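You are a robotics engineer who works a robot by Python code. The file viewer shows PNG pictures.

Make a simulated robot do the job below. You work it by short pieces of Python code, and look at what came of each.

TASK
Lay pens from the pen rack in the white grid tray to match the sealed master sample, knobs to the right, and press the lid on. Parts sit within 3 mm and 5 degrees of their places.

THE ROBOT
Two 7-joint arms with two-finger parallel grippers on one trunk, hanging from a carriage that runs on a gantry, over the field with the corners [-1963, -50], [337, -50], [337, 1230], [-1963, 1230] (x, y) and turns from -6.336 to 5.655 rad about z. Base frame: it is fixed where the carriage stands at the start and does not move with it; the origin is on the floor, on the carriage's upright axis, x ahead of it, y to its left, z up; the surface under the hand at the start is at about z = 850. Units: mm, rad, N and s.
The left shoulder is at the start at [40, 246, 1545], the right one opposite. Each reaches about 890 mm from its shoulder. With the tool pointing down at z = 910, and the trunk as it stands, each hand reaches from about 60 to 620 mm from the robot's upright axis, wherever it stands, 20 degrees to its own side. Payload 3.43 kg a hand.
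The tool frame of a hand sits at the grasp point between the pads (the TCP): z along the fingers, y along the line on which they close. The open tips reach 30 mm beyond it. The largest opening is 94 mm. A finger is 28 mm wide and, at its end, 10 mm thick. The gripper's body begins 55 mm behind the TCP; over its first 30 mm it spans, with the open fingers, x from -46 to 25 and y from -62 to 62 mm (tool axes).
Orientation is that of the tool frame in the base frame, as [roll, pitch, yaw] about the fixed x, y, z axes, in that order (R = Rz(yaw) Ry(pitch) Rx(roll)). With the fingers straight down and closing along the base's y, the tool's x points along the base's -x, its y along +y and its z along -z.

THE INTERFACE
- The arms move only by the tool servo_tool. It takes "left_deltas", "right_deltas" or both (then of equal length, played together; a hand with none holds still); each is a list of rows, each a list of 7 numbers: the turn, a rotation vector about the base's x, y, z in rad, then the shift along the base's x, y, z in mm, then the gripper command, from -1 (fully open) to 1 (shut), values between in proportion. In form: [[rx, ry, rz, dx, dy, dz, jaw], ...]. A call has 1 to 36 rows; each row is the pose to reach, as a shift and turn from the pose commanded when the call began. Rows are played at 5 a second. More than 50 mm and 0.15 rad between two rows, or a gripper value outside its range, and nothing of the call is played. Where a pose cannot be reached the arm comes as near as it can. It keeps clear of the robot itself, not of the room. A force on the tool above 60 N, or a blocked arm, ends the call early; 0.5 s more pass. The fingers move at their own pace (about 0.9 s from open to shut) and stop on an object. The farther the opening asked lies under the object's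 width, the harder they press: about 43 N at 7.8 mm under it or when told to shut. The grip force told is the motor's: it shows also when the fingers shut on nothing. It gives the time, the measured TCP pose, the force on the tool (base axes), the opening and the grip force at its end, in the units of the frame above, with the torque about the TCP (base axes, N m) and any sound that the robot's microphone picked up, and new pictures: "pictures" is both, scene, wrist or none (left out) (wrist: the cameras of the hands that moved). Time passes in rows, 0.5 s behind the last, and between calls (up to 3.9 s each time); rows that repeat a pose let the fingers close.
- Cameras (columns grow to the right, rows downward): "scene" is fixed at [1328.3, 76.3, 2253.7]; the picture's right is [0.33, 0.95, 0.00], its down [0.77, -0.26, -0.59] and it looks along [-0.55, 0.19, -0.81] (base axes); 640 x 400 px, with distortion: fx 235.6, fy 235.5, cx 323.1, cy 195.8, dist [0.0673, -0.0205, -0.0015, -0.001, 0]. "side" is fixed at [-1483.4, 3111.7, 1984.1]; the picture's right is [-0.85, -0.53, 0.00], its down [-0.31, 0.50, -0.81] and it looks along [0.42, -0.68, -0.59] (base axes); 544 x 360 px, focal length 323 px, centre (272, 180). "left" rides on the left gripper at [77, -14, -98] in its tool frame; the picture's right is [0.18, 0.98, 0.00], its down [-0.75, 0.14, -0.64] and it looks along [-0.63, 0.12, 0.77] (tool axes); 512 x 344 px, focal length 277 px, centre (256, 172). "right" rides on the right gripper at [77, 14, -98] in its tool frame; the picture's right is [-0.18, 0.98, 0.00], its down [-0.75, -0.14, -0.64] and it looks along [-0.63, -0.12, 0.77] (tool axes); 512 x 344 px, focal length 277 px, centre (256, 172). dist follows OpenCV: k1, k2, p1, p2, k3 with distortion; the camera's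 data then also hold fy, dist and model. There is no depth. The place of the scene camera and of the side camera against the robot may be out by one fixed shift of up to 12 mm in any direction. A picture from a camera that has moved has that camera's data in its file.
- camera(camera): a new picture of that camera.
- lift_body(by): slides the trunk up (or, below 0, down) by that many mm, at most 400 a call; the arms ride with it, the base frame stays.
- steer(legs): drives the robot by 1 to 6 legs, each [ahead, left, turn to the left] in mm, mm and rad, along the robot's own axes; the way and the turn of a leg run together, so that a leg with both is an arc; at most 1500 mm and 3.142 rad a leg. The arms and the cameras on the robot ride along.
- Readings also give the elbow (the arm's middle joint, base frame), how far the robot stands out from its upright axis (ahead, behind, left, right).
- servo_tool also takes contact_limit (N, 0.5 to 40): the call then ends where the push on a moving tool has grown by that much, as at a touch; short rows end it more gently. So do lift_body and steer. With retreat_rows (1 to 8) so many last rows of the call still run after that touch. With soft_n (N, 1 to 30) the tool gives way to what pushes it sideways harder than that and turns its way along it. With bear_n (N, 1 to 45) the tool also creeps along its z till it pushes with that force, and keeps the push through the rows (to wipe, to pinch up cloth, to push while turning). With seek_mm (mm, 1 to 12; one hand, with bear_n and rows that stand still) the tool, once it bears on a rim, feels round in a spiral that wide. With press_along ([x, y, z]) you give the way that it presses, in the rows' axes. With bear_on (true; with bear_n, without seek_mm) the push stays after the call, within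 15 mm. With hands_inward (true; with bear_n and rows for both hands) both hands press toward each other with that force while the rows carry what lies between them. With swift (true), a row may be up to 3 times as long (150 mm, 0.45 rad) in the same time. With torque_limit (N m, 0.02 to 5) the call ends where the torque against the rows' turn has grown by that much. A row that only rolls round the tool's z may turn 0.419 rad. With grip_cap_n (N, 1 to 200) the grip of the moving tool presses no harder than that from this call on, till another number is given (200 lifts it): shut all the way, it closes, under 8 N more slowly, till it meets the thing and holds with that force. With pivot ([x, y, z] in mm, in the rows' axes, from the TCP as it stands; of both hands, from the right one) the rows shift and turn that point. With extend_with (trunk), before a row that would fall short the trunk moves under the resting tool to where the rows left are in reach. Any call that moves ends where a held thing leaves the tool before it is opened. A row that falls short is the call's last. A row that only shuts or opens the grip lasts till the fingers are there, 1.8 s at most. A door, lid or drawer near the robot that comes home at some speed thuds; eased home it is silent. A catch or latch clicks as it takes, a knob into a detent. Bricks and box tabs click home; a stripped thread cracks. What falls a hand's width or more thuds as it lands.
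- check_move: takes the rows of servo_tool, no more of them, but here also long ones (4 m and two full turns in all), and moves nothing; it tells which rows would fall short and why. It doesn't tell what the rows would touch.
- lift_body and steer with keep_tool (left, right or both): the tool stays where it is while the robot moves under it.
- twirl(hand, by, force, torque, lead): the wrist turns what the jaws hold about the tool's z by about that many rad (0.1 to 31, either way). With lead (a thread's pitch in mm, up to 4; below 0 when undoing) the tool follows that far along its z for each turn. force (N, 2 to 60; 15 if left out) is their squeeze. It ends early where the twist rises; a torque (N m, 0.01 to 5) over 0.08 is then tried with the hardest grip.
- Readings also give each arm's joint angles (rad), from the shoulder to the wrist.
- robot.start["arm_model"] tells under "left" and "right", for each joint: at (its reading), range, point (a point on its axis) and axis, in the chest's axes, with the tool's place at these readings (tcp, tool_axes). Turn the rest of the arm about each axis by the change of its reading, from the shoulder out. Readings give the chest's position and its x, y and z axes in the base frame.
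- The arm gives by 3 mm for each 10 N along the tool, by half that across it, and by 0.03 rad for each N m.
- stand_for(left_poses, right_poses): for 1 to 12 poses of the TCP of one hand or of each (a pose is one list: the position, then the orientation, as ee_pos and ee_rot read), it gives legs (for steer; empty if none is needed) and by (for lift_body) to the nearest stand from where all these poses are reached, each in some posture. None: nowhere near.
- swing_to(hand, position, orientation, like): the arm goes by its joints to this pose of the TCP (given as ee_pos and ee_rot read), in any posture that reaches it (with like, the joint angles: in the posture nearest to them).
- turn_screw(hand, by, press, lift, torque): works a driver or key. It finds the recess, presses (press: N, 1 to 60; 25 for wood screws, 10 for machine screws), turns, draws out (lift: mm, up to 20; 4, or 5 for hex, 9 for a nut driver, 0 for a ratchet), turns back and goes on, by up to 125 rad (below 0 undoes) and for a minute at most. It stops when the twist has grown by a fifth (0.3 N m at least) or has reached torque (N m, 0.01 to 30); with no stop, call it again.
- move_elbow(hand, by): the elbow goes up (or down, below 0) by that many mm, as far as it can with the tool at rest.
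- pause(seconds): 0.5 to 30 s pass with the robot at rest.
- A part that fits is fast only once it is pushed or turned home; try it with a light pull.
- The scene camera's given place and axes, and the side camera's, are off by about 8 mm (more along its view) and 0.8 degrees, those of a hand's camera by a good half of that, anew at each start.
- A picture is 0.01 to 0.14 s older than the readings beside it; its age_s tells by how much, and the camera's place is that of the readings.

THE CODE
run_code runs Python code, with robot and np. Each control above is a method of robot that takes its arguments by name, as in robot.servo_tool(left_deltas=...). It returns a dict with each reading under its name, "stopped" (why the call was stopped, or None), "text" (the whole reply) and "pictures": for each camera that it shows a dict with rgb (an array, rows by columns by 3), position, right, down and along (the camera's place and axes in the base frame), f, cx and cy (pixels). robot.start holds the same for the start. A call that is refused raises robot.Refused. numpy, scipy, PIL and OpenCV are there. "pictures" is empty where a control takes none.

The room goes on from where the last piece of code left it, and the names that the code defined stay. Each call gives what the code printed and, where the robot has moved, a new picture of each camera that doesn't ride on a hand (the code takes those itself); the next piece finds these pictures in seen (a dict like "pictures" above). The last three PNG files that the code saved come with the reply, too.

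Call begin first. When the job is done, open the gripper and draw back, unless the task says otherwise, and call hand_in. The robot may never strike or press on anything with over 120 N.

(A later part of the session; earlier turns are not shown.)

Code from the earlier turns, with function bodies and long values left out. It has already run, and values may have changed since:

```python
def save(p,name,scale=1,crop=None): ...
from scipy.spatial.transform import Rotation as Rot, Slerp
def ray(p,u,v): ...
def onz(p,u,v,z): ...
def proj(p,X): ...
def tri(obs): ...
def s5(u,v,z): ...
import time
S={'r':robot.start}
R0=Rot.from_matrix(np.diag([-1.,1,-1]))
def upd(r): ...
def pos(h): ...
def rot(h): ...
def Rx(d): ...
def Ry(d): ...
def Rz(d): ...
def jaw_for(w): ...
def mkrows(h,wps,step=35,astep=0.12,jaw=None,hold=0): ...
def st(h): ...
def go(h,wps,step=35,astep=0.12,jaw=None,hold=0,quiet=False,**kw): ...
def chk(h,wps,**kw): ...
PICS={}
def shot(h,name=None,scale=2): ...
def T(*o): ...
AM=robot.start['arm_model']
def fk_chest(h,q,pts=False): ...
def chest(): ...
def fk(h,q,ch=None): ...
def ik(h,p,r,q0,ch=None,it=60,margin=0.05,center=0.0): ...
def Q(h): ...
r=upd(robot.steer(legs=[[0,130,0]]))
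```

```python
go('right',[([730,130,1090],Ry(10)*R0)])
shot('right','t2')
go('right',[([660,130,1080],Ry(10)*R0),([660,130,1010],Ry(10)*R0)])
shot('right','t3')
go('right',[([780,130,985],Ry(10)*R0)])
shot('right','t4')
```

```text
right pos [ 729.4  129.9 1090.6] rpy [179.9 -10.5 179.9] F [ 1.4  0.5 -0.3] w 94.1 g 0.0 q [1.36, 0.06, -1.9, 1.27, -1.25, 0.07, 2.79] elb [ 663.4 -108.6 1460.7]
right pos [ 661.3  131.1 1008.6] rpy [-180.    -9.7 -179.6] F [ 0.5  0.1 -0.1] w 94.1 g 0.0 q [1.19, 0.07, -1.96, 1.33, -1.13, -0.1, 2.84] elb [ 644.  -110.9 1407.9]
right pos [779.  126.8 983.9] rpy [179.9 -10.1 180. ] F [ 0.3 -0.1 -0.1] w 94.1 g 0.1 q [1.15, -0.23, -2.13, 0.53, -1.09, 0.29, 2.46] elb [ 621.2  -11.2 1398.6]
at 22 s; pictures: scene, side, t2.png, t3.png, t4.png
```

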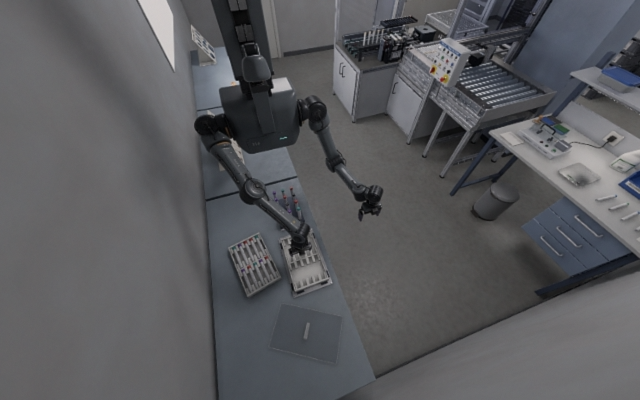

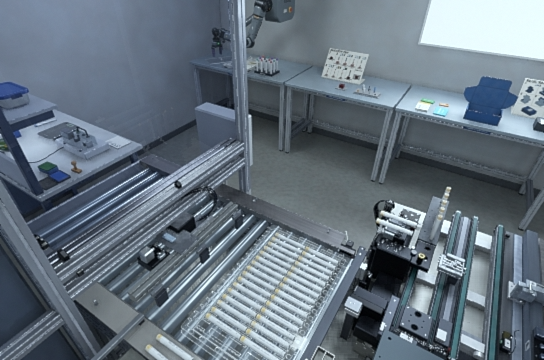

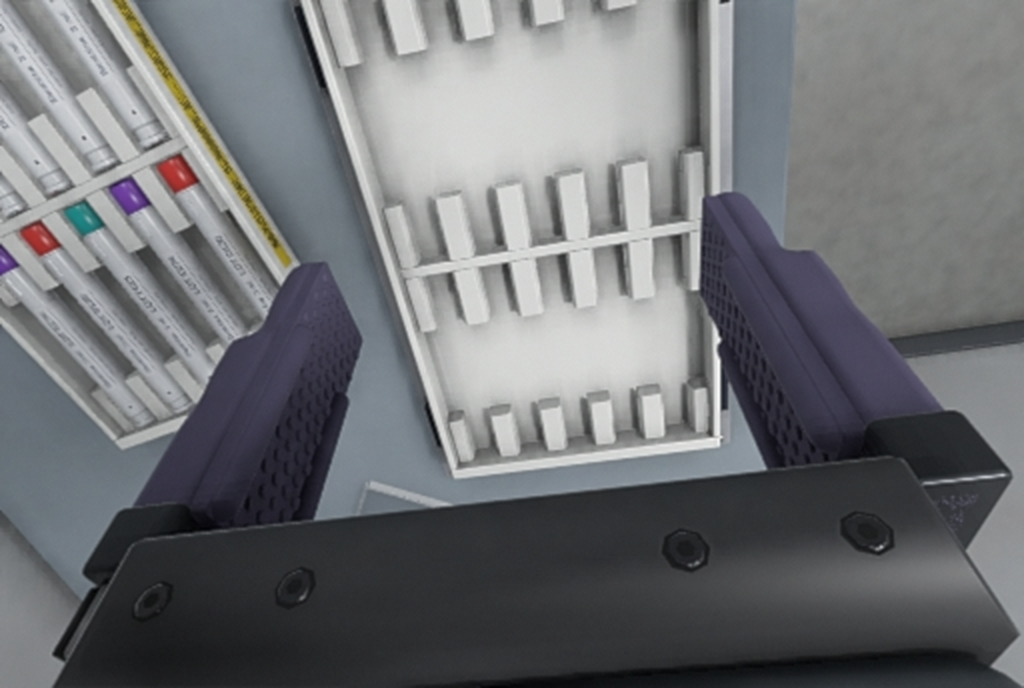

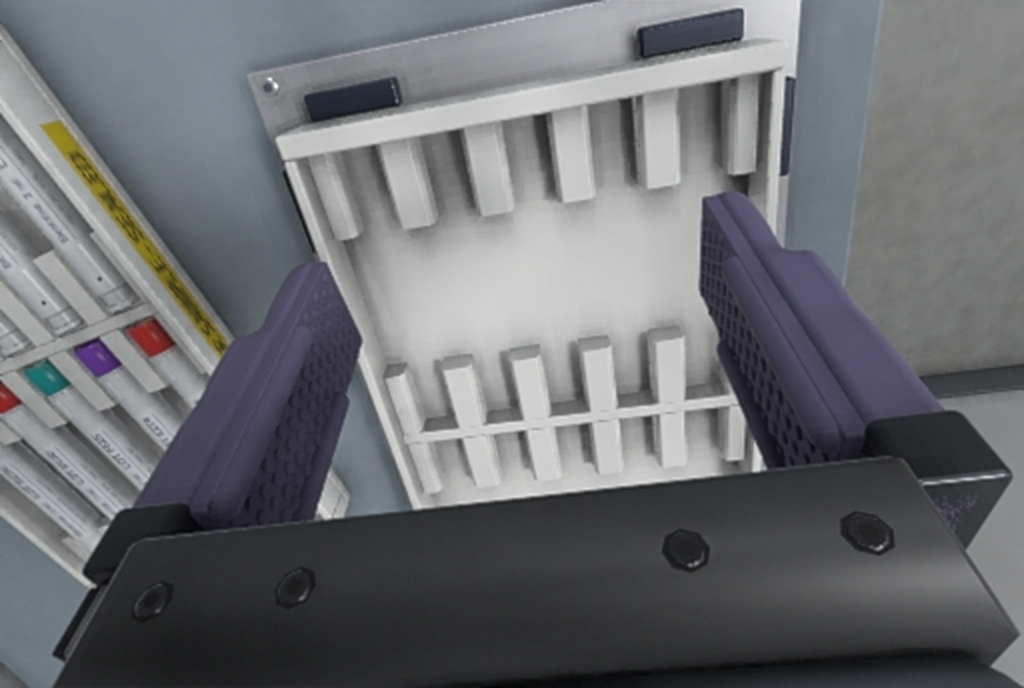

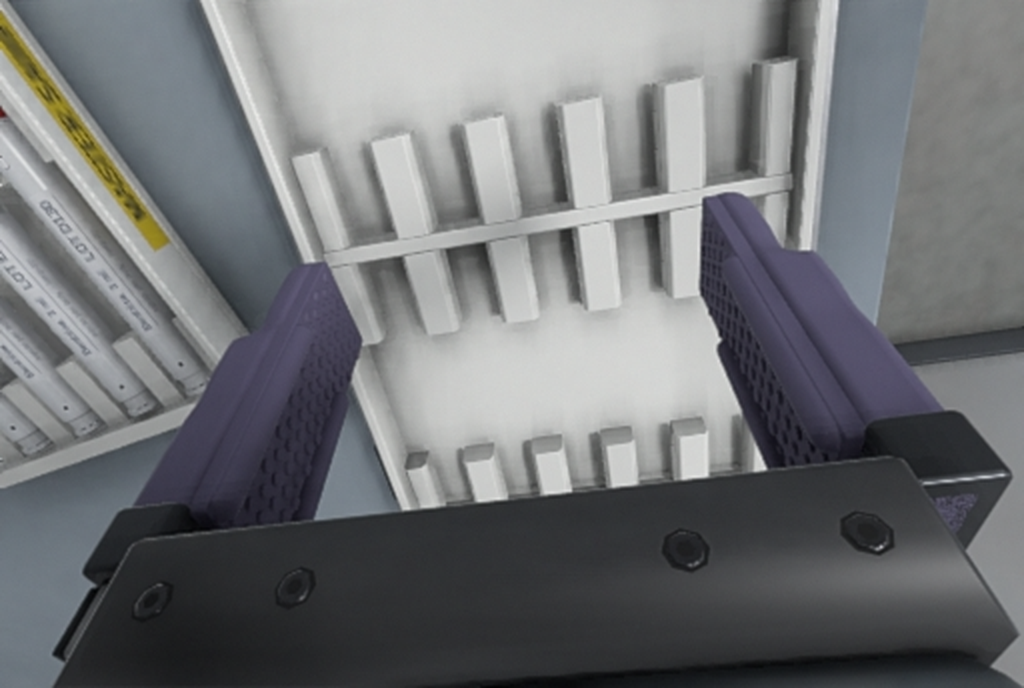

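```python
go('right',[([760,60,1060],Ry(5)*R0),([740,-40,1130],R0)])
r=upd(robot.steer(legs=[[0,320,0]])); print(r['robot x, y, heading'],r['stopped'])
r=upd(robot.steer(legs=[[0,0,-np.pi/2+0.007]])); print(r['robot x, y, heading'],r['stopped'])
x,y,hd=r['robot x, y, heading']
def drive_to(X,Y,H,**kw):
    x,y,hd=S['r']['robot x, y, heading']
    d=np.array([X-x,Y-y]); c,s=np.cos(hd),np.sin(hd)
    r=upd(robot.steer(legs=[[float(c*d[0]+s*d[1]),float(-s*d[0]+c*d[1]),float(H-hd)]],**kw)); print(r['robot x, y, heading'],r['stopped']); return r
r=drive_to(330,470,-np.pi/2); print(r['text'])
```

```text
right pos [ 741.7  -38.1 1133.7] rpy [180.    0.1 179.8] F [0.1 0.5 0.7] w 94.1 g 0.0 q [1.46, 0.58, -1.88, 1.74, -1.22, -0.16, 2.72] elb [ 628.1 -278.4 1502.5]
[293.3, 453.4, -0.001] None
[294.1, 452.2, -1.547] None
[331.9, 472.1, -1.569] None
clock: 31.1
left_ee_pos: [746.2, 8.2, 1108.2]
left_ee_rot: [3.141, -0.001, 1.571]
left_ft_force: [0.1, -0.1, 0.2]
left_ft_torque: [0.01, -0.01, 0.03]
left_width: 94.2
left_grasp_force: 0.1
left_joint angles: [0.187, 0.251, 0.093, 1.623, 0.721, -1.92, -0.831]
left_elbow: [665.7, 337.7, 1231.7]
right_ee_pos: [163.3, 21.8, 1133.2]
right_ee_rot: [3.141, 0.001, 1.57]
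right_ft_force: [0.5, -0.1, 0.0]
right_ft_torque: [-0.01, 0.01, 0.0]
right_width: 94.1
right_grasp_force: 0.1
right_joint angles: [1.459, 0.583, -1.883, 1.744, -1.216, -0.155, 2.717]
right_elbow: [-76.2, 134.1, 1504.0]
trunk travel left (down, up): [-697.0, 84.0]
robot x, y, heading: [331.9, 472.1, -1.569]
stands out: [518.0, 94.0, 479.0, 484.0]
chest position: [329.6, 469.5, 1545.4]
chest axes: [[0.0, -1.0, -0.0001], [1.0, 0.0, 0.0002], [-0.0002, -0.0001, 1.0]]
at 31 s; pictures: scene, side
```

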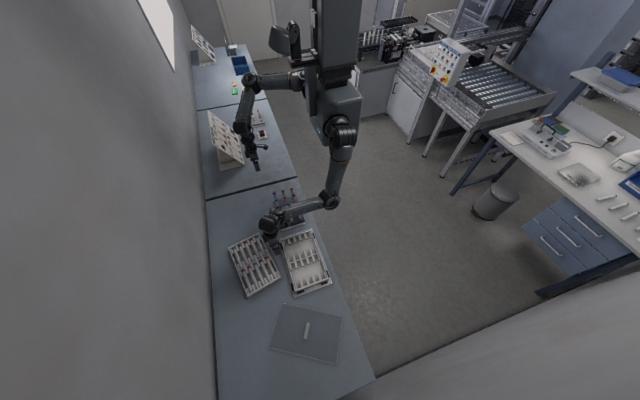

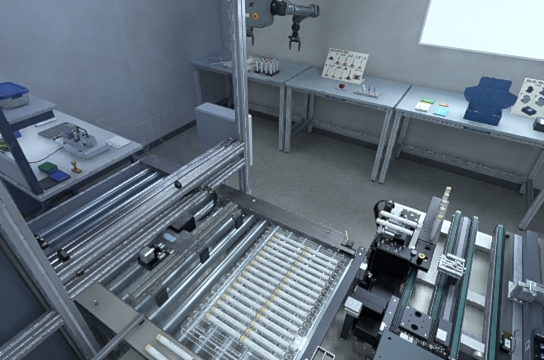

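```python
rng=np.random.default_rng(0)
def marg(h,q):
    rg=np.array(AM[h]['range']); return float(np.min(np.minimum(q-rg[:,0],rg[:,1]-q)))
def sols(h,p,r,ch=None,n=25,top=3):
    rg=np.array(AM[h]['range']); out=[]
    for i in range(n):
        q,e=ik(h,p,r,rng.uniform(rg[:,0],rg[:,1]),ch,it=50,center=0.5)
        if e<3e-3 and not any(np.abs(q-o).max()<0.5 for o in out): out.append(q)
    out.sort(key=lambda q:-marg(h,q))
    for q in out[:top]: print('    ',np.round(q,2).tolist(),'m %.2f'%marg(h,q),'elb',fk(h,q,ch)[2][3])
    return out
c,C=chest()
def horiz(psi,alpha=90): # fingers point along heading psi, camera on top
    return Rz(psi+180)*Ry(alpha)*R0
print(horiz(-90).as_matrix())
for dz in (0,-100):
    ch=(c+[0,0,dz],C); print('dz',dz)
    for p in([700,212,890],[865,64,890]):
        for yaw in(0,180):
            print(' place',p,yaw); sols('left',p,Rz(yaw)*R0,ch,top=2)
    for psi in(-90,-135,-180):
        print(' handover',psi); sols('left',[520,170,1100],horiz(psi),ch,top=2)
    for p in ([343,196,1000],[518,76,1000],[500,170,1180]):
        for yaw in(0,-90):
            print(' right',p,yaw); sols('right',p,Rz(yaw)*R0,ch,top=2)
```

```text
[[ 0. -1. -0.]
 [-0.  0. -1.]
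 [ 1.  0. -0.]]
dz 0
 place [700, 212, 890] 0
     [-0.37, 0.1, 0.35, 1.58, -0.62, -1.2, 1.87] m 0.50 elb [ 621.4  523.2 1221.6]
     [-0.34, -0.08, 0.45, 1.61, -0.25, -1.26, 1.35] m 0.32 elb [ 561.3  515.5 1216.6]
 place [700, 212, 890] 180
     [0.4, 1.04, -1.4, 1.58, -0.63, -0.49, 0.23] m 0.84 elb [ 852.5  347.5 1365.3]
     [-0.19, 0.81, -0.47, 1.55, -0.83, -0.73, -0.2] m 0.63 elb [ 811.9  447.9 1301.1]
 place [865, 64, 890] 0
     [0.23, 0.41, 0.38, 0.78, -0.63, -1.07, 1.66] m 0.75 elb [ 722.   332.9 1253.8]
     [0.29, 0.17, 0.69, 0.88, 0.17, -1.21, 0.71] m 0.57 elb [ 651.7  311.1 1235.7]
 place [865, 64, 890] 180
     [0.26, 0.51, 0.19, 0.72, -0.78, -0.95, -1.24] m 0.68 elb [ 745.1  325.7 1269.2]
     [0.71, 0.81, -1.43, 0.7, -0.8, 0.01, -0.15] m 0.66 elb [ 800.8  260.6 1354.1]
 handover -90
     [-0.48, 0.54, -0.91, 1.84, 1.08, 0.29, -2.81] m 0.19 elb [ 727.3  552.6 1266.8]
     [-0.84, -0.33, 0.15, 1.91, -0.39, 0.48, 2.85] m 0.07 elb [ 471.   648.1 1306.7]
 handover -135
     [-0.18, 1.03, -1.12, 1.83, 0.65, 0.54, -2.53] m 0.47 elb [ 852.   452.6 1348.2]
     [-0.58, 0.07, 0.37, 1.77, -1.14, 0.37, 2.95] m 0.05 elb [ 609.6  590.4 1247.6]
 handover -180
     [0.65, 1.08, -1.77, 1.6, 0.19, 1.05, -2.5] m 0.50 elb [ 859.6  321.2 1392.3]
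     [-0.02, 0.77, -0.45, 1.44, -1.24, 0.82, 2.95] m 0.05 elb [ 802.4  406.1 1292.8]
 right [343, 196, 1000] 0
     [-0.1, 0.07, -0.74, 1.74, -0.34, -1.62, -0.48] m 0.39 elb [  80.2  440.4 1205.4]
     [0.93, 0.14, -1.79, 1.61, -1.27, -0.64, 1.44] m 0.19 elb [  64.9  161.1 1337.2]
 right [343, 196, 1000] -90
     [-0.04, 0.11, -0.97, 1.72, 0.53, -1.62, 0.45] m 0.39 elb [  73.7  425.7 1205.3]
     [0.74, 0.17, -1.55, 1.58, -1.42, -0.81, 2.9] m 0.05 elb [  55.5  199.1 1296.6]
 right [518, 76, 1000] 0
 right [518, 76, 1000] -90
 right [500, 170, 1180] 0
     [1.51, -0.35, -1.84, 1.48, -1.32, -0.03, 1.84] m 0.05 elb [ 228.4  122.9 1518.8]
 right [500, 170, 1180] -90
     [1.51, -0.35, -1.84, 1.48, -1.32, -0.03, -2.87] m 0.05 elb [ 228.4  122.9 1518.8]
dz -100
 place [700, 212, 890] 0
     [0.69, 1.24, -1.59, 1.92, -0.79, -0.51, -2.68] m 0.33 elb [ 886.6  342.3 1338. ]
     [-0.36, -0.15, 0.34, 1.94, 0.56, -1.54, 0.64] m 0.25 elb [ 534.5  521.3 1120.5]
 place [700, 212, 890] 180
     [0.45, 1.24, -1.31, 1.91, -0.85, -0.54, 0.42] m 0.60 elb [ 886.3  361.3 1324.1]
     [-0.37, -0.21, 0.5, 1.96, -0.07, -1.54, -2.04] m 0.19 elb [ 520.9  524.  1123.3]
 place [865, 64, 890] 0
     [0.19, 0.24, 0.72, 1.22, -0.81, -1.5, 1.63] m 0.51 elb [ 676.3  346.  1131.3]
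     [0.19, 0.13, 0.64, 1.31, 0.15, -1.54, 0.77] m 0.47 elb [ 639.1  343.4 1122.4]
 place [865, 64, 890] 180
     [0.19, 0.24, 0.72, 1.22, -0.82, -1.49, -1.5] m 0.51 elb [ 677.6  345.8 1131.8]
     [0.79, 1.1, -1.38, 1.18, -0.96, -0.11, 0.01] m 0.50 elb [ 863.5  296.5 1321.7]
 handover -90
     [-1.0, -0.17, -0.07, 2.26, -0.11, 0.3, 2.95] m 0.05 elb [ 514.9  693.9 1240.1]
 handover -135
     [0.16, 1.29, -1.53, 2.17, 0.82, 0.36, -2.51] m 0.35 elb [ 892.5  408.7 1323. ]
     [-0.27, 1.25, -1.02, 2.18, 0.65, 0.39, -2.56] m 0.34 elb [ 889.4  449.  1315. ]
 handover -180
     [0.81, 1.3, -1.77, 1.92, 0.09, 0.95, -2.45] m 0.55 elb [ 893.9  346.8 1357.4]
     [0.18, 1.26, -0.97, 1.92, -0.3, 0.94, -2.63] m 0.37 elb [ 890.2  389.1 1321.7]
 right [343, 196, 1000] 0
     [1.34, 0.07, -1.97, 1.91, -1.25, -0.35, 1.83] m 0.21 elb [  89.7  101.  1357.1]
     [-0.02, 0.11, -0.91, 1.99, 0.17, -1.89, -0.81] m 0.11 elb [  69.3  417.3 1105.7]
 right [343, 196, 1000] -90
     [1.51, -0.03, -2.14, 1.93, -1.05, -0.25, -2.8] m 0.20 elb [ 118.5   93.1 1409.2]
     [0.05, 0.15, -1.01, 1.99, 0.37, -1.9, 0.66] m 0.10 elb [  58.   397.3 1107.6]
 right [518, 76, 1000] 0
 right [518, 76, 1000] -90
 right [500, 170, 1180] 0
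     [1.9, -0.35, -1.82, 1.64, -1.19, 0.28, 2.0] m 0.06 elb [ 226.9  135.3 1537.8]
 right [500, 170, 1180] -90
     [1.92, -0.35, -1.84, 1.64, -1.16, 0.3, -2.7] m 0.05 elb [ 228.4  137.9 1543.7]
at 31 s; pictures: none, as the robot has not moved
```

```python
def track(h,q0,poses,ch):
    q=np.array(q0,float); ms=[]; qs=[]
    for p,r in poses:
        q,e=ik(h,p,r,q,ch,it=30,center=0.6,margin=0.0)
        ms.append(marg(h,q) if e<3e-3 else -e); qs.append(q)
    return ms,qs
qR0=[1.3,0.2,-1.8,1.5,-1.1,-0.2,1.8]; qL0=[0.6,1.0,-1.5,1.5,0.0,0.6,-2.5]
H=np.array([520,170,1095.])
t0=time.time()
for Y in(380,450,520):
  for hd in(-70,-55,-40):
    for z in(1500,1570):
        ch=(np.array([332,Y,z]),Rz(hd).as_matrix())
        mr,qs=track('right',qR0,[(p,R0) for p in([343,196,1000],[343,196,1165],[343,76,1165],[343,76,1000],[518,76,1000],[518,76,1165],[518,196,1000],H+[0,0,75])],ch)
        ml,qs2=track('left',qL0,[(H,horiz(-170)),([640,160,1050],horiz(-180,45))]+[(p,R0) for p in([700,212,980],[700,212,890],[700,64,890],[865,64,890],[865,212,890])],ch)
        print(Y,hd,z,np.round(mr,2).tolist(),np.round(ml,2).tolist())
print(time.time()-t0)
```

```text
380 -70 1500 [0.13, 0.02, 0.2, 0.2, 0.15, 0.22, 0.09, 0.19] [0.32, 0.13, 0.3, 0.14, 0.28, 0.07, 0.0]
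380 -70 1570 [0.15, 0.17, 0.21, 0.25, 0.18, 0.19, 0.1, 0.17] [0.41, 0.07, 0.16, 0.13, 0.25, 0.15, 0.0]
380 -55 1500 [0.1, -0.09, 0.0, 0.19, 0.18, 0.22, 0.12, 0.22] [0.41, 0.17, 0.3, 0.16, 0.23, 0.08, 0.0]
380 -55 1570 [0.16, 0.06, 0.16, 0.3, 0.2, 0.2, 0.12, 0.18] [0.45, 0.14, 0.18, 0.12, 0.19, -0.1, -0.16]
380 -40 1500 [0.06, -0.22, -0.15, 0.23, 0.19, 0.19, 0.12, 0.14] [0.48, 0.25, 0.25, 0.12, 0.16, -0.18, 0.0]
380 -40 1570 [0.47, -0.04, 0.0, 0.43, 0.47, 0.0, 0.47, -0.01] [0.32, 0.23, 0.15, 0.06, -0.08, -0.28, -0.0]
450 -70 1500 [0.18, 0.1, 0.21, 0.23, 0.16, 0.21, 0.13, 0.23] [0.49, 0.21, 0.36, 0.23, 0.29, 0.17, 0.0]
450 -70 1570 [0.21, 0.21, 0.21, 0.28, 0.24, 0.19, 0.16, 0.19] [0.6, 0.18, 0.25, 0.2, 0.28, -0.08, -0.17]
450 -55 1500 [0.16, -0.05, 0.13, 0.23, 0.2, 0.2, 0.16, 0.22] [0.61, 0.28, 0.34, 0.21, 0.22, -0.12, 0.02]
450 -55 1570 [0.25, 0.09, 0.16, 0.34, 0.23, 0.2, 0.18, 0.2] [0.47, 0.28, 0.24, 0.16, -0.09, -0.25, 0.08]
450 -40 1500 [0.15, -0.2, -0.04, 0.3, 0.21, 0.16, 0.16, 0.2] [0.47, 0.25, 0.26, 0.14, -0.22, -0.33, 0.0]
450 -40 1570 [0.41, -0.03, 0.11, 0.48, 0.27, 0.18, 0.19, 0.18] [0.37, 0.13, 0.17, 0.08, -0.29, -0.46, -0.13]
520 -70 1500 [0.21, 0.23, 0.19, 0.24, 0.17, 0.2, 0.16, 0.22] [0.67, 0.3, 0.38, 0.27, 0.26, -0.12, -0.2]
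520 -70 1570 [0.26, 0.21, 0.21, 0.3, 0.32, 0.18, 0.21, 0.19] [0.61, 0.3, 0.29, 0.24, -0.08, -0.23, 0.14]
520 -55 1500 [0.2, 0.04, 0.11, 0.26, 0.21, 0.19, 0.19, 0.21] [0.59, 0.34, 0.34, 0.23, -0.13, -0.3, 0.11]
520 -55 1570 [0.32, 0.17, 0.16, 0.35, 0.26, 0.2, 0.22, 0.2] [0.51, 0.23, 0.25, 0.18, -0.27, -0.43, -0.08]
520 -40 1500 [0.25, -0.12, 0.01, 0.35, 0.23, 0.14, 0.2, 0.17] [0.43, 0.11, 0.24, 0.15, -0.42, -0.54, -0.15]
520 -40 1570 [0.47, 0.03, 0.15, 0.49, 0.3, 0.17, 0.25, 0.18] [0.19, 0.0, 0.16, -0.08, -0.5, -0.67, -0.29]
1.5196027755737305
at 31 s; pictures: none, as the robot has not moved
```

```python
r=drive_to(332,450,np.radians(-70))
st('left');st('right')
RP=Rz(180)*R0; RH=Ry(90)*RP
ch=(np.array([332,450,1500.]),Rz(-70).as_matrix())
poses=[([570,170,1095],RH),([660,160,1050],Ry(45)*RP)]+[(p,RP) for p in([700,212,980],[700,212,890],[700,64,890],[865,64,890],[865,212,890],[865,212,1000])]
ml,qs=track('left',[0.6,1.0,-1.5,1.5,0.0,0.6,0.5],poses,ch)
for m,q in zip(ml,qs): print('%.2f'%m,np.round(q,2).tolist(),fk('left',q,ch)[2][3])
q,e=ik('left',[820,140,1120],RP,qs[2],center=0.6); print(np.round(q,2).tolist(),e)
def swing(h,p,r,like=None):
    kw={} if like is None else {'like':[float(v) for v in like]}
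    res=upd(robot.swing_to(hand=h,position=[float(v) for v in p],orientation=[float(v) for v in r.as_euler('xyz')],**kw))
    if res['stopped']: print('STOPPED',res['stopped'])
    st(h); return res
r=swing('left',[820,140,1120],RP,q)
r=upd(robot.lift_body(by=float(1500-chest()[0][2]))); print(r['text'])
```

```text
[333.3, 451.3, -1.214] None
left pos [ 884.7  164.1 1107.8] rpy [179.9  -0.1 110.4] F [0.1 0.2 0. ] w 94.2 g 0.1 q [0.19, 0.25, 0.09, 1.62, 0.72, -1.92, -0.83] elb [ 691.4  442.2 1227.7]
right pos [ 334.3  -31.8 1131.9] rpy [179.9   0.2 110.6] F [-0.1 -0.1  0.1] w 94.1 g 0.0 q [1.46, 0.58, -1.88, 1.74, -1.22, -0.16, 2.72] elb [  69.5   -5.4 1504.5]
0.69 [0.75, 0.84, -1.44, 1.45, -0.78, 1.12, 0.18] [ 853.8  412.8 1320.7]
0.46 [0.94, 0.97, -1.46, 1.61, -1.0, 0.42, 0.2] [ 883.5  418.4 1374.7]
0.31 [0.85, 0.92, -1.49, 1.83, -1.16, -0.53, 0.43] [ 872.5  418.2 1350.7]
0.46 [0.55, 0.8, -1.26, 1.55, -1.0, -0.63, 0.1] [ 833.8  438.6 1284.4]
0.38 [0.74, 0.42, -1.16, 0.97, -1.09, -0.58, -0.11] [ 760.5  323.4 1271.7]
0.41 [0.74, 0.39, -0.57, 0.44, -0.94, -0.74, -0.94] [ 762.8  312.7 1282.2]
0.43 [0.44, 0.86, -0.89, 1.21, -1.03, -0.48, -0.38] [ 844.7  465.7 1292.3]
0.32 [0.81, 1.11, -1.29, 1.58, -1.15, -0.31, 0.0] [ 896.   470.1 1384.6]
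[1.27, 0.98, -1.65, 1.65, -1.26, -0.19, 0.29] 0.0005328348938016934
left pos [ 820.5  140.  1120.2] rpy [179.8  -0.2   0.2] F [-0.3 -0.1  0.5] w 94.2 g 0.1 q [1.23, 0.99, -1.59, 1.65, -1.27, -0.21, 0.28] elb [ 896.3  402.7 1472.1]
clock: 37.8
left_ee_pos: [819.7, 140.1, 1076.7]
left_ee_rot: [3.136, -0.003, 0.004]
left_ft_force: [-0.2, 0.6, -0.3]
left_ft_torque: [0.0, -0.01, 0.01]
left_width: 94.2
left_grasp_force: 0.1
left_joint angles: [1.243, 0.984, -1.609, 1.649, -1.267, -0.208, 0.283]
left_elbow: [899.3, 398.2, 1429.1]
right_ee_pos: [333.4, -30.9, 1088.2]
right_ee_rot: [3.14, 0.003, 1.93]
right_ft_force: [-0.4, 0.8, 0.4]
right_ft_torque: [-0.01, 0.04, 0.03]
right_width: 94.1
right_grasp_force: 0.0
right_joint angles: [1.459, 0.585, -1.883, 1.742, -1.216, -0.157, 2.716]
right_elbow: [70.8, -7.5, 1456.6]
trunk travel left (down, up): [-652.0, 129.0]
robot x, y, heading: [333.4, 451.2, -1.212]
stands out: [526.0, 94.0, 582.0, 484.0]
chest position: [332.9, 448.4, 1500.1]
chest axes: [[0.3495, -0.9369, 0.0], [0.9369, 0.3495, 0.0], [0.0, 0.0, 1.0]]
at 38 s; pictures: scene, side
```

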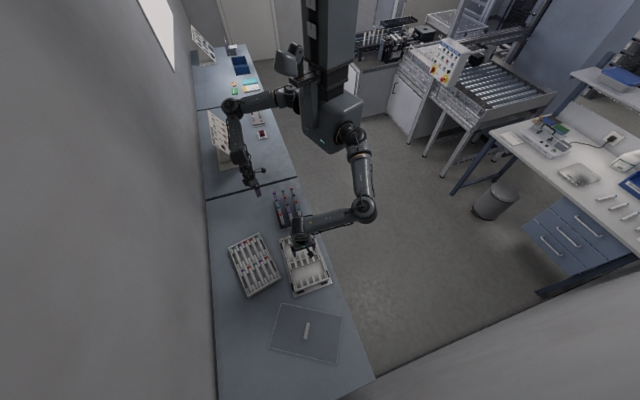

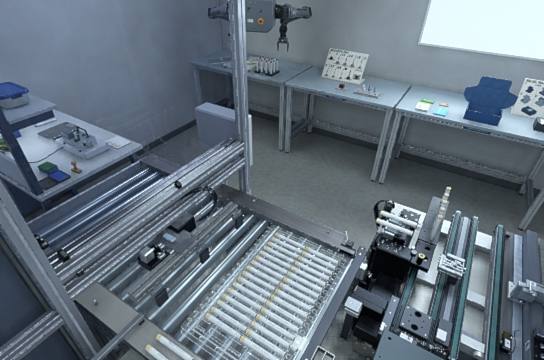

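```python
RC=np.array([430,136,0.])
def viewpose(center,yaw,z,back,tilt=0,side=0):
    return (np.array([center[0],center[1],z])+Rz(yaw).apply([-back,side,0]),Rz(yaw)*Ry(tilt)*R0)
i=0
for yaw,z,back,tilt in[(-45,1110,50,5),(0,1110,60,5),(45,1110,50,5),(90,1110,40,5),(135,1110,30,0),(180,1110,40,0)]:
    vp=viewpose(RC,yaw,z,back,tilt)
    rr=robot.check_move(right_deltas=mkrows('right',[vp]))
    if 'every row' not in rr['text']: print(rr['text']); continue
    go('right',[vp],hold=2); i+=1
    shot('right','c%d'%i)
def sheet(names,fn,cols=2,scale=1):
    ims=[PICS[n]['rgb'] for n in names]
    while len(ims)%cols: ims.append(np.zeros_like(ims[0]))
    save(np.vstack([np.hstack(ims[k:k+cols]) for k in range(0,len(ims),cols)]),fn,scale)
sheet(['c%d'%k for k in range(1,i+1)],'sheet.png')
```

```text
right pos [ 395.2  171.1 1109. ] rpy [-179.7   -5.   135. ] F [-0.9  0.2 -0.1] w 94.1 g 0.0 q [1.52, 0.21, -1.95, 2.08, -1.26, -0.15, 2.99] elb [ 195.8   -5.4 1468.5]
right pos [ 370.4  135.9 1109.1] rpy [179.6  -5.  179.8] F [-0.5  0.2 -0.5] w 94.1 g 0.1 q [1.62, 0.25, -2.05, 2.1, -1.21, -0.14, 2.17] elb [ 180.2   -8.5 1497.5]
right pos [ 393.2  102.7 1112. ] rpy [ 180.    -5.2 -135. ] F [-0.9 -0.2  1.1] w 94.1 g 0.1 q [1.7, 0.18, -2.13, 2.02, -1.12, -0.13, 1.35] elb [ 202.    -4.  1524.5]
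right pos [ 430.9   94.4 1109.1] rpy [-179.6   -4.8  -89.9] F [-0.2  0.1  0.3] w 94.1 g 0.1 q [1.76, 0.1, -2.19, 1.95, -0.98, -0.11, 0.57] elb [ 230.9    4.4 1544.9]
right pos [ 449.8  115.7 1111.5] rpy [179.7  -0.1 -45. ] F [0.  0.  2.1] w 94.1 g 0.1 q [1.82, 0.0, -2.24, 1.92, -0.87, 0.02, -0.16] elb [ 256.2   21.5 1562.6]
right pos [ 470.8  134.5 1109.4] rpy [180.   -0.1  -0.1] F [-0.2  0.4 -0.3] w 94.1 g 0.1 q [1.85, -0.1, -2.27, 1.9, -0.8, 0.06, -0.87] elb [ 285.7   38.  1570.9]
at 50 s; pictures: scene, side, c5.png, c6.png, sheet.png
```

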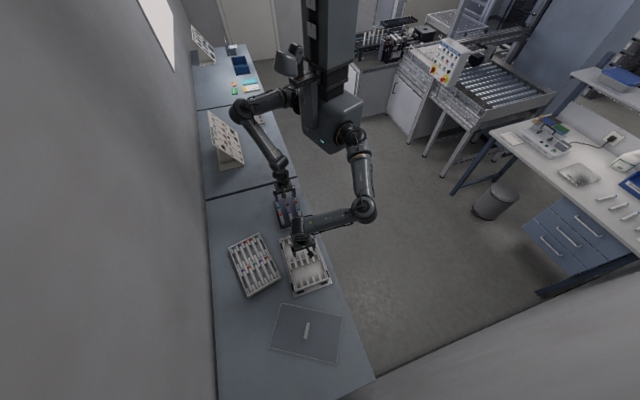

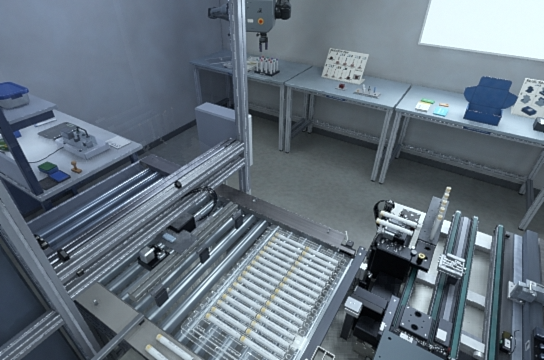

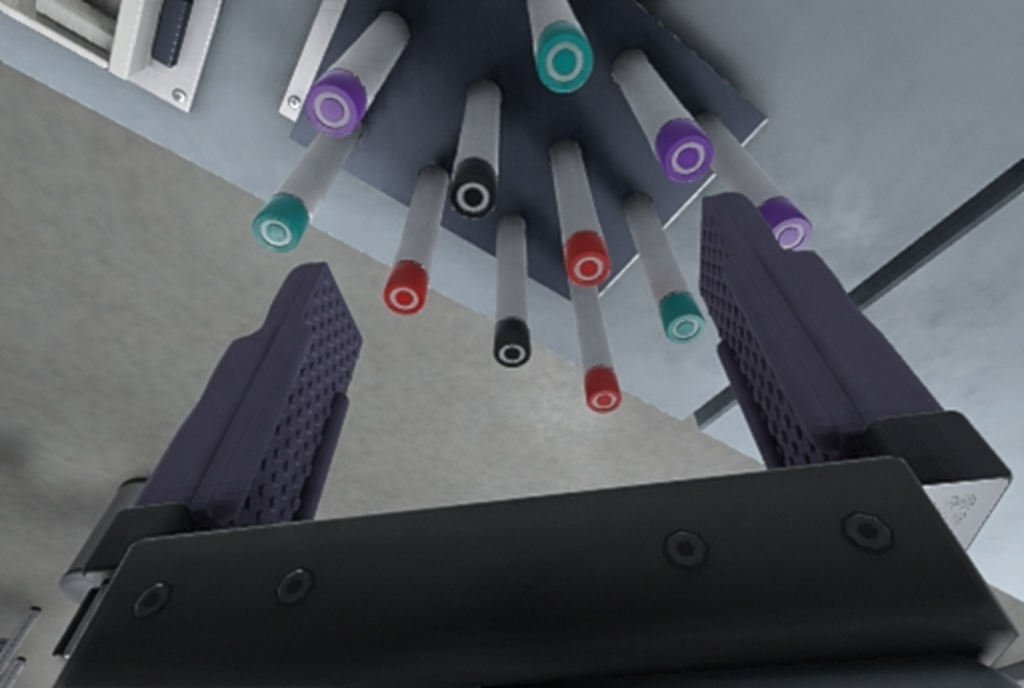

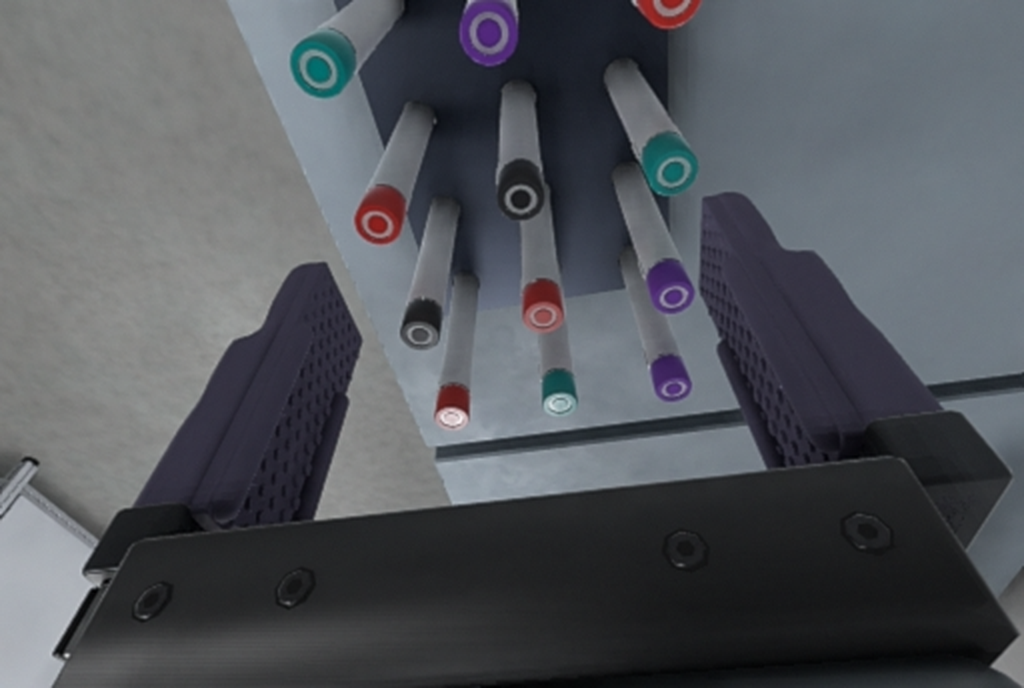

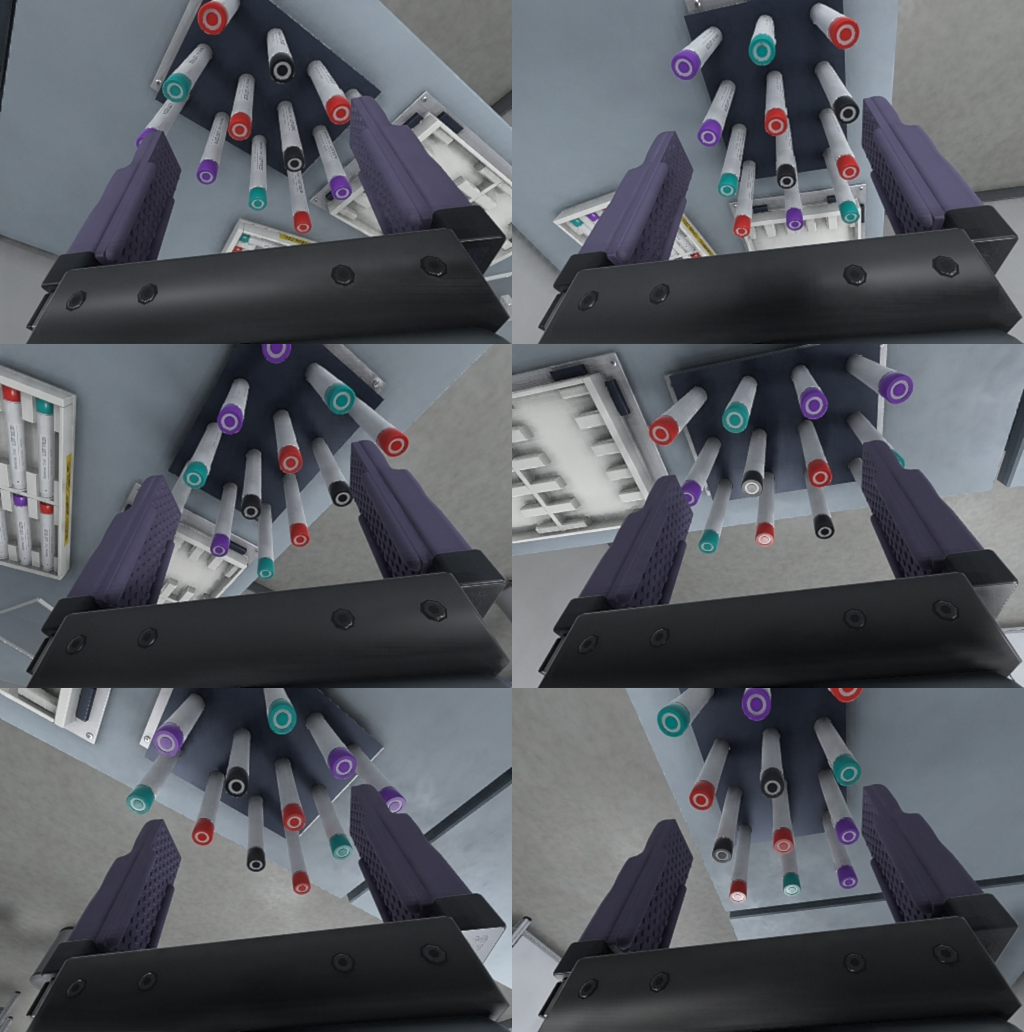

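```python
from scipy.ndimage import map_coordinates
from scipy.optimize import least_squares, minimize
COL=[['purple','teal','red'],['purple','red','black'],['teal','black','red'],['red','purple','teal']]
KN={(i,j):np.array([342+58.7*i,78+58.5*j,1003.]) for i in range(4) for j in range(3)}
def samp(g,uv): return map_coordinates(g,[uv[...,1]-.5,uv[...,0]-.5],order=1,mode='nearest')
th=np.linspace(0,2*np.pi,32,endpoint=False); circ=np.c_[np.cos(th),np.sin(th),0*th]
def findring(p,X,rad=10):
    g=p['rgb'].astype(float).min(2)
    c=proj(p,X)[0]
    if not(8<c[0]<504 and 6<c[1]<250): return None
    rings=[proj(p,X+circ*r)-c for r in(2.3,4.9,7.3)]
    def score(uv):
        uv=np.atleast_2d(uv)
        a,b,d=[samp(g,uv[:,None,:]+r[None]) for r in rings]
        s=b-0.5*(a+d); return s.mean(1)-0.5*s.std(1)
    gx=np.arange(-rad,rad+.1,.5); G=np.stack(np.meshgrid(gx,gx),-1).reshape(-1,2)+c
    s=score(G); b=G[s.argmax()]
    gx=np.arange(-.6,.61,.1); G=np.stack(np.meshgrid(gx,gx),-1).reshape(-1,2)+b
    s=score(G); return G[s.argmax()],s.max()
def getobs(names,thr=14,rad=10,cam=lambda p:p):
    obs=[]
    for n in names:
        p=cam(PICS[n])
        for k,X in KN.items():
            f=findring(p,X,rad)
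            if f and f[1]>thr: obs.append((n,k,f[0],f[1]))
    return obs
OBR=getobs(['a1','a2','a3']+['c%d'%k for k in range(1,7)])
print(len(OBR))
def corr(p,x,dp=None):
    # x: tool-frame shift (mm) and turn (rad) of the camera ; dp: per-picture pose error
    Rt=p['rot']; dR=Rot.from_rotvec(Rt.apply(x[3:6])); q=dict(p)
    q['position']=p['position']+Rt.apply(x[:3])
    if dp is not None:
        dq=Rot.from_rotvec(dp[3:]); q['position']=p['tcp']+dq.apply(q['position']-p['tcp'])+dp[:3]; dR=dq*dR
    for k in('right','down','along'): q[k]=dR.apply(p[k])
    return q
def BA(obs,pts0,fixed={},sp=0.35,sr=0.0015):
    names=sorted({o[0] for o in obs}); keys=sorted({o[1] for o in obs},key=str); hands=sorted({PICS[n]['hand'] for n in names})
    nh=6*len(hands)
    def un(v):
        return {h:v[6*i:6*i+6] for i,h in enumerate(hands)},{n:v[nh+6*i:nh+6+6*i] for i,n in enumerate(names)},{k:v[nh+6*len(names)+3*i:][:3] for i,k in enumerate(keys)}
    def res(v):
        X,D,P=un(v); cams={n:corr(PICS[n],X[PICS[n]['hand']],D[n]) for n in names}
        r=[(proj(cams[o[0]],P[o[1]])[0]-o[2])/0.4 for o in obs]
        r+=[np.r_[d[:3]/sp,d[3:]/sr] for d in D.values()]
        r+=[np.r_[x[:3]/4,x[3:]/0.008] for x in X.values()]
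        return np.concatenate(r)
    v0=np.r_[np.zeros(nh+6*len(names)),np.concatenate([pts0[k] for k in keys])]
    s=least_squares(res,v0,loss='soft_l1',x_scale='jac')
    X,D,P=un(s.x); e=np.linalg.norm(s.fun[:2*len(obs)].reshape(-1,2),axis=1)*0.4
    sd=np.sqrt(np.diag(np.linalg.pinv(s.jac.T@s.jac)))
    for i,h in enumerate(hands): print(h,'shift',X[h][:3],'turn deg',np.round(np.degrees(X[h][3:]),2).tolist(),'sd',np.round(sd[6*i:6*i+3],2).tolist())
    print('px err median %.2f max %.2f'%(np.median(e),e.max()),[(o[0],o[1],round(float(ee),1)) for o,ee in zip(obs,e) if ee>1.2])
    return X,D,P
CAL,D,P=BA(OBR,KN)
for k in P: print(k,COL[k[0]][k[1]],P[k])
for n in D: print(n,D[n][:3],np.round(np.degrees(D[n][3:]),2).tolist())
```

```text
85
right shift [ 2.7 -0.6  4.6] turn deg [0.06, -0.3, -0.12] sd [0.7, 0.71, 2.35]
px err median 0.13 max 0.70 []
(0, 0) purple [ 340.4   77.4 1003. ]
(0, 1) teal [ 340.4  135.3 1002.9]
(0, 2) red [ 340.1  193.1 1002.9]
(1, 0) purple [ 398.3   77.7 1003.4]
(1, 1) red [ 398.2  135.5 1003.2]
(1, 2) black [ 397.9  193.3 1003.3]
(2, 0) teal [ 456.1   77.9 1003.5]
(2, 1) black [ 455.9  135.7 1003.5]
(2, 2) red [ 455.7  193.5 1003.1]
(3, 0) red [ 514.1   78.  1003.4]
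(3, 1) purple [ 513.6  135.9 1003.4]
(3, 2) teal [ 513.5  193.6 1003.2]
a1 [-0.4  0.  -0.2] [-0.0, 0.1, 0.03]
a2 [ 0.1 -0.1 -0.3] [-0.02, -0.01, 0.01]
a3 [0.2 0.2 0.3] [0.03, -0.03, -0.01]
c1 [ 0.2 -0.2 -0.8] [0.0, -0.02, -0.03]
c2 [-1.   0.1  0.2] [0.0, 0.01, 0.07]
c3 [ 0.7 -0.1  1. ] [0.01, -0.06, -0.01]
c4 [-0.2  0.2 -0.1] [0.01, 0.02, 0.02]
c5 [-0.  -0.9 -0.1] [-0.07, -0.0, -0.02]
c6 [0.1 0.8 0.4] [0.05, 0.03, -0.02]
at 50 s; pictures: none, as the robot has not moved
```

```python
KN={k:P[k].copy() for k in P}
go('right',[([330,100,1120],Rz(90)*R0),([180,100,1120],Rz(60)*R0)])
def trygo(h,wps,**kw):
    rr=robot.check_move(**{h+'_deltas':mkrows(h,wps,step=kw.get('step',35),astep=kw.get('astep',0.12))})
    if 'every row' not in rr['text']: print('CHECK:',rr['text']); return None
    return go(h,wps,**kw)
go('left',[([700,140,1110],RP)])
i=0
for yaw,z,back,tilt in[(180,1090,190,-25),(180,1110,60,0),(180,1120,-30,30),(225,1110,50,0),(270,1110,40,0),(180,1110,50,0),(135,1110,40,0),(90,1110,40,0)]:
    if trygo('left',[viewpose(RC,yaw,z,back,tilt)],hold=2):
        i+=1; shot('left','d%d'%i)
ND=i
sheet(['d%d'%k for k in range(1,i+1)],'sheet.png')
```

```text
right pos [ 177.9  103.2 1120.4] rpy [-179.9   -0.1 -119.7] F [-0.1  0.3 -0.6] w 94.1 g 0.1 q [1.69, 1.04, -2.2, 2.43, -1.16, -0.35, 0.6] elb [ -78.7   42.3 1503.1]
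left pos [ 701.   140.1 1107.7] rpy [180.    0.2  -0.3] F [ 0.1 -0.3  0.2] w 94.2 g 0.0 q [1.44, 0.83, -1.81, 1.92, -1.28, -0.19, 0.7] elb [ 878.9  343.8 1460.3]
left pos [ 620.6  136.2 1091.9] rpy [180.   25.1  -0.1] F [-0.5  0.6  0.5] w 94.2 g 0.1 q [1.29, 0.86, -1.74, 1.87, -1.01, 0.08, 0.6] elb [ 880.9  359.6 1428.2]
left pos [ 489.6  134.6 1107.7] rpy [179.9  -0.2   0.2] F [-1.1  0.4 -0.1] w 94.2 g 0.0 q [1.48, 0.26, -1.89, 1.94, -1.28, -0.2, 1.3] elb [ 751.6  202.5 1459.2]
CHECK: left hand would fall short: row 5 (row 5: joint 2, 5 at its end (1 is at the shoulder); short by 12.0 mm and 0.07 rad; no clear posture reaches the last pose from here; it does with the tool turned by [-0.157, 0.192, -0.087] rad about the base axes; with extend_with the robot looks for a place from which the rows are in reach)
left pos [ 463.6  171.5 1112.5] rpy [180.    0.2  45.2] F [0.4 0.7 0.7] w 94.2 g 0.0 q [1.53, 0.19, -1.97, 2.04, -1.22, -0.22, 2.25] elb [ 728.7  194.2 1481.9]
left pos [ 432.5  176.1 1107.5] rpy [-179.4   -0.3   89.2] F [0.8 0.2 1.2] w 94.2 g 0.3 q [1.3, 0.16, -1.75, 1.97, -1.46, -0.33, 3.01] elb [ 717.   201.1 1409.2]
left pos [ 479.2  135.  1109.3] rpy [179.9  -0.1  -0.1] F [0.3 0.2 0.1] w 94.2 g 0.1 q [1.61, 0.18, -2.04, 1.95, -1.13, -0.13, 1.37] elb [ 727.6  193.4 1503. ]
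left pos [ 458.9  108.4 1111.4] rpy [-179.7   -0.1  -44.6] F [-0.4  1.4  0.7] w 94.2 g 0.0 q [1.65, 0.07, -2.1, 1.82, -1.04, -0.05, 0.58] elb [ 693.6  175.  1522. ]
left pos [ 430.3   93.9 1109.7] rpy [179.9   0.  -90.5] F [-1.   0.7  0.2] w 94.2 g 0.1 q [1.72, -0.07, -2.18, 1.76, -0.93, 0.04, -0.14] elb [ 650.7  164.  1541.3]
at 70 s; pictures: scene, side, d6.png, d7.png, sheet.png
```

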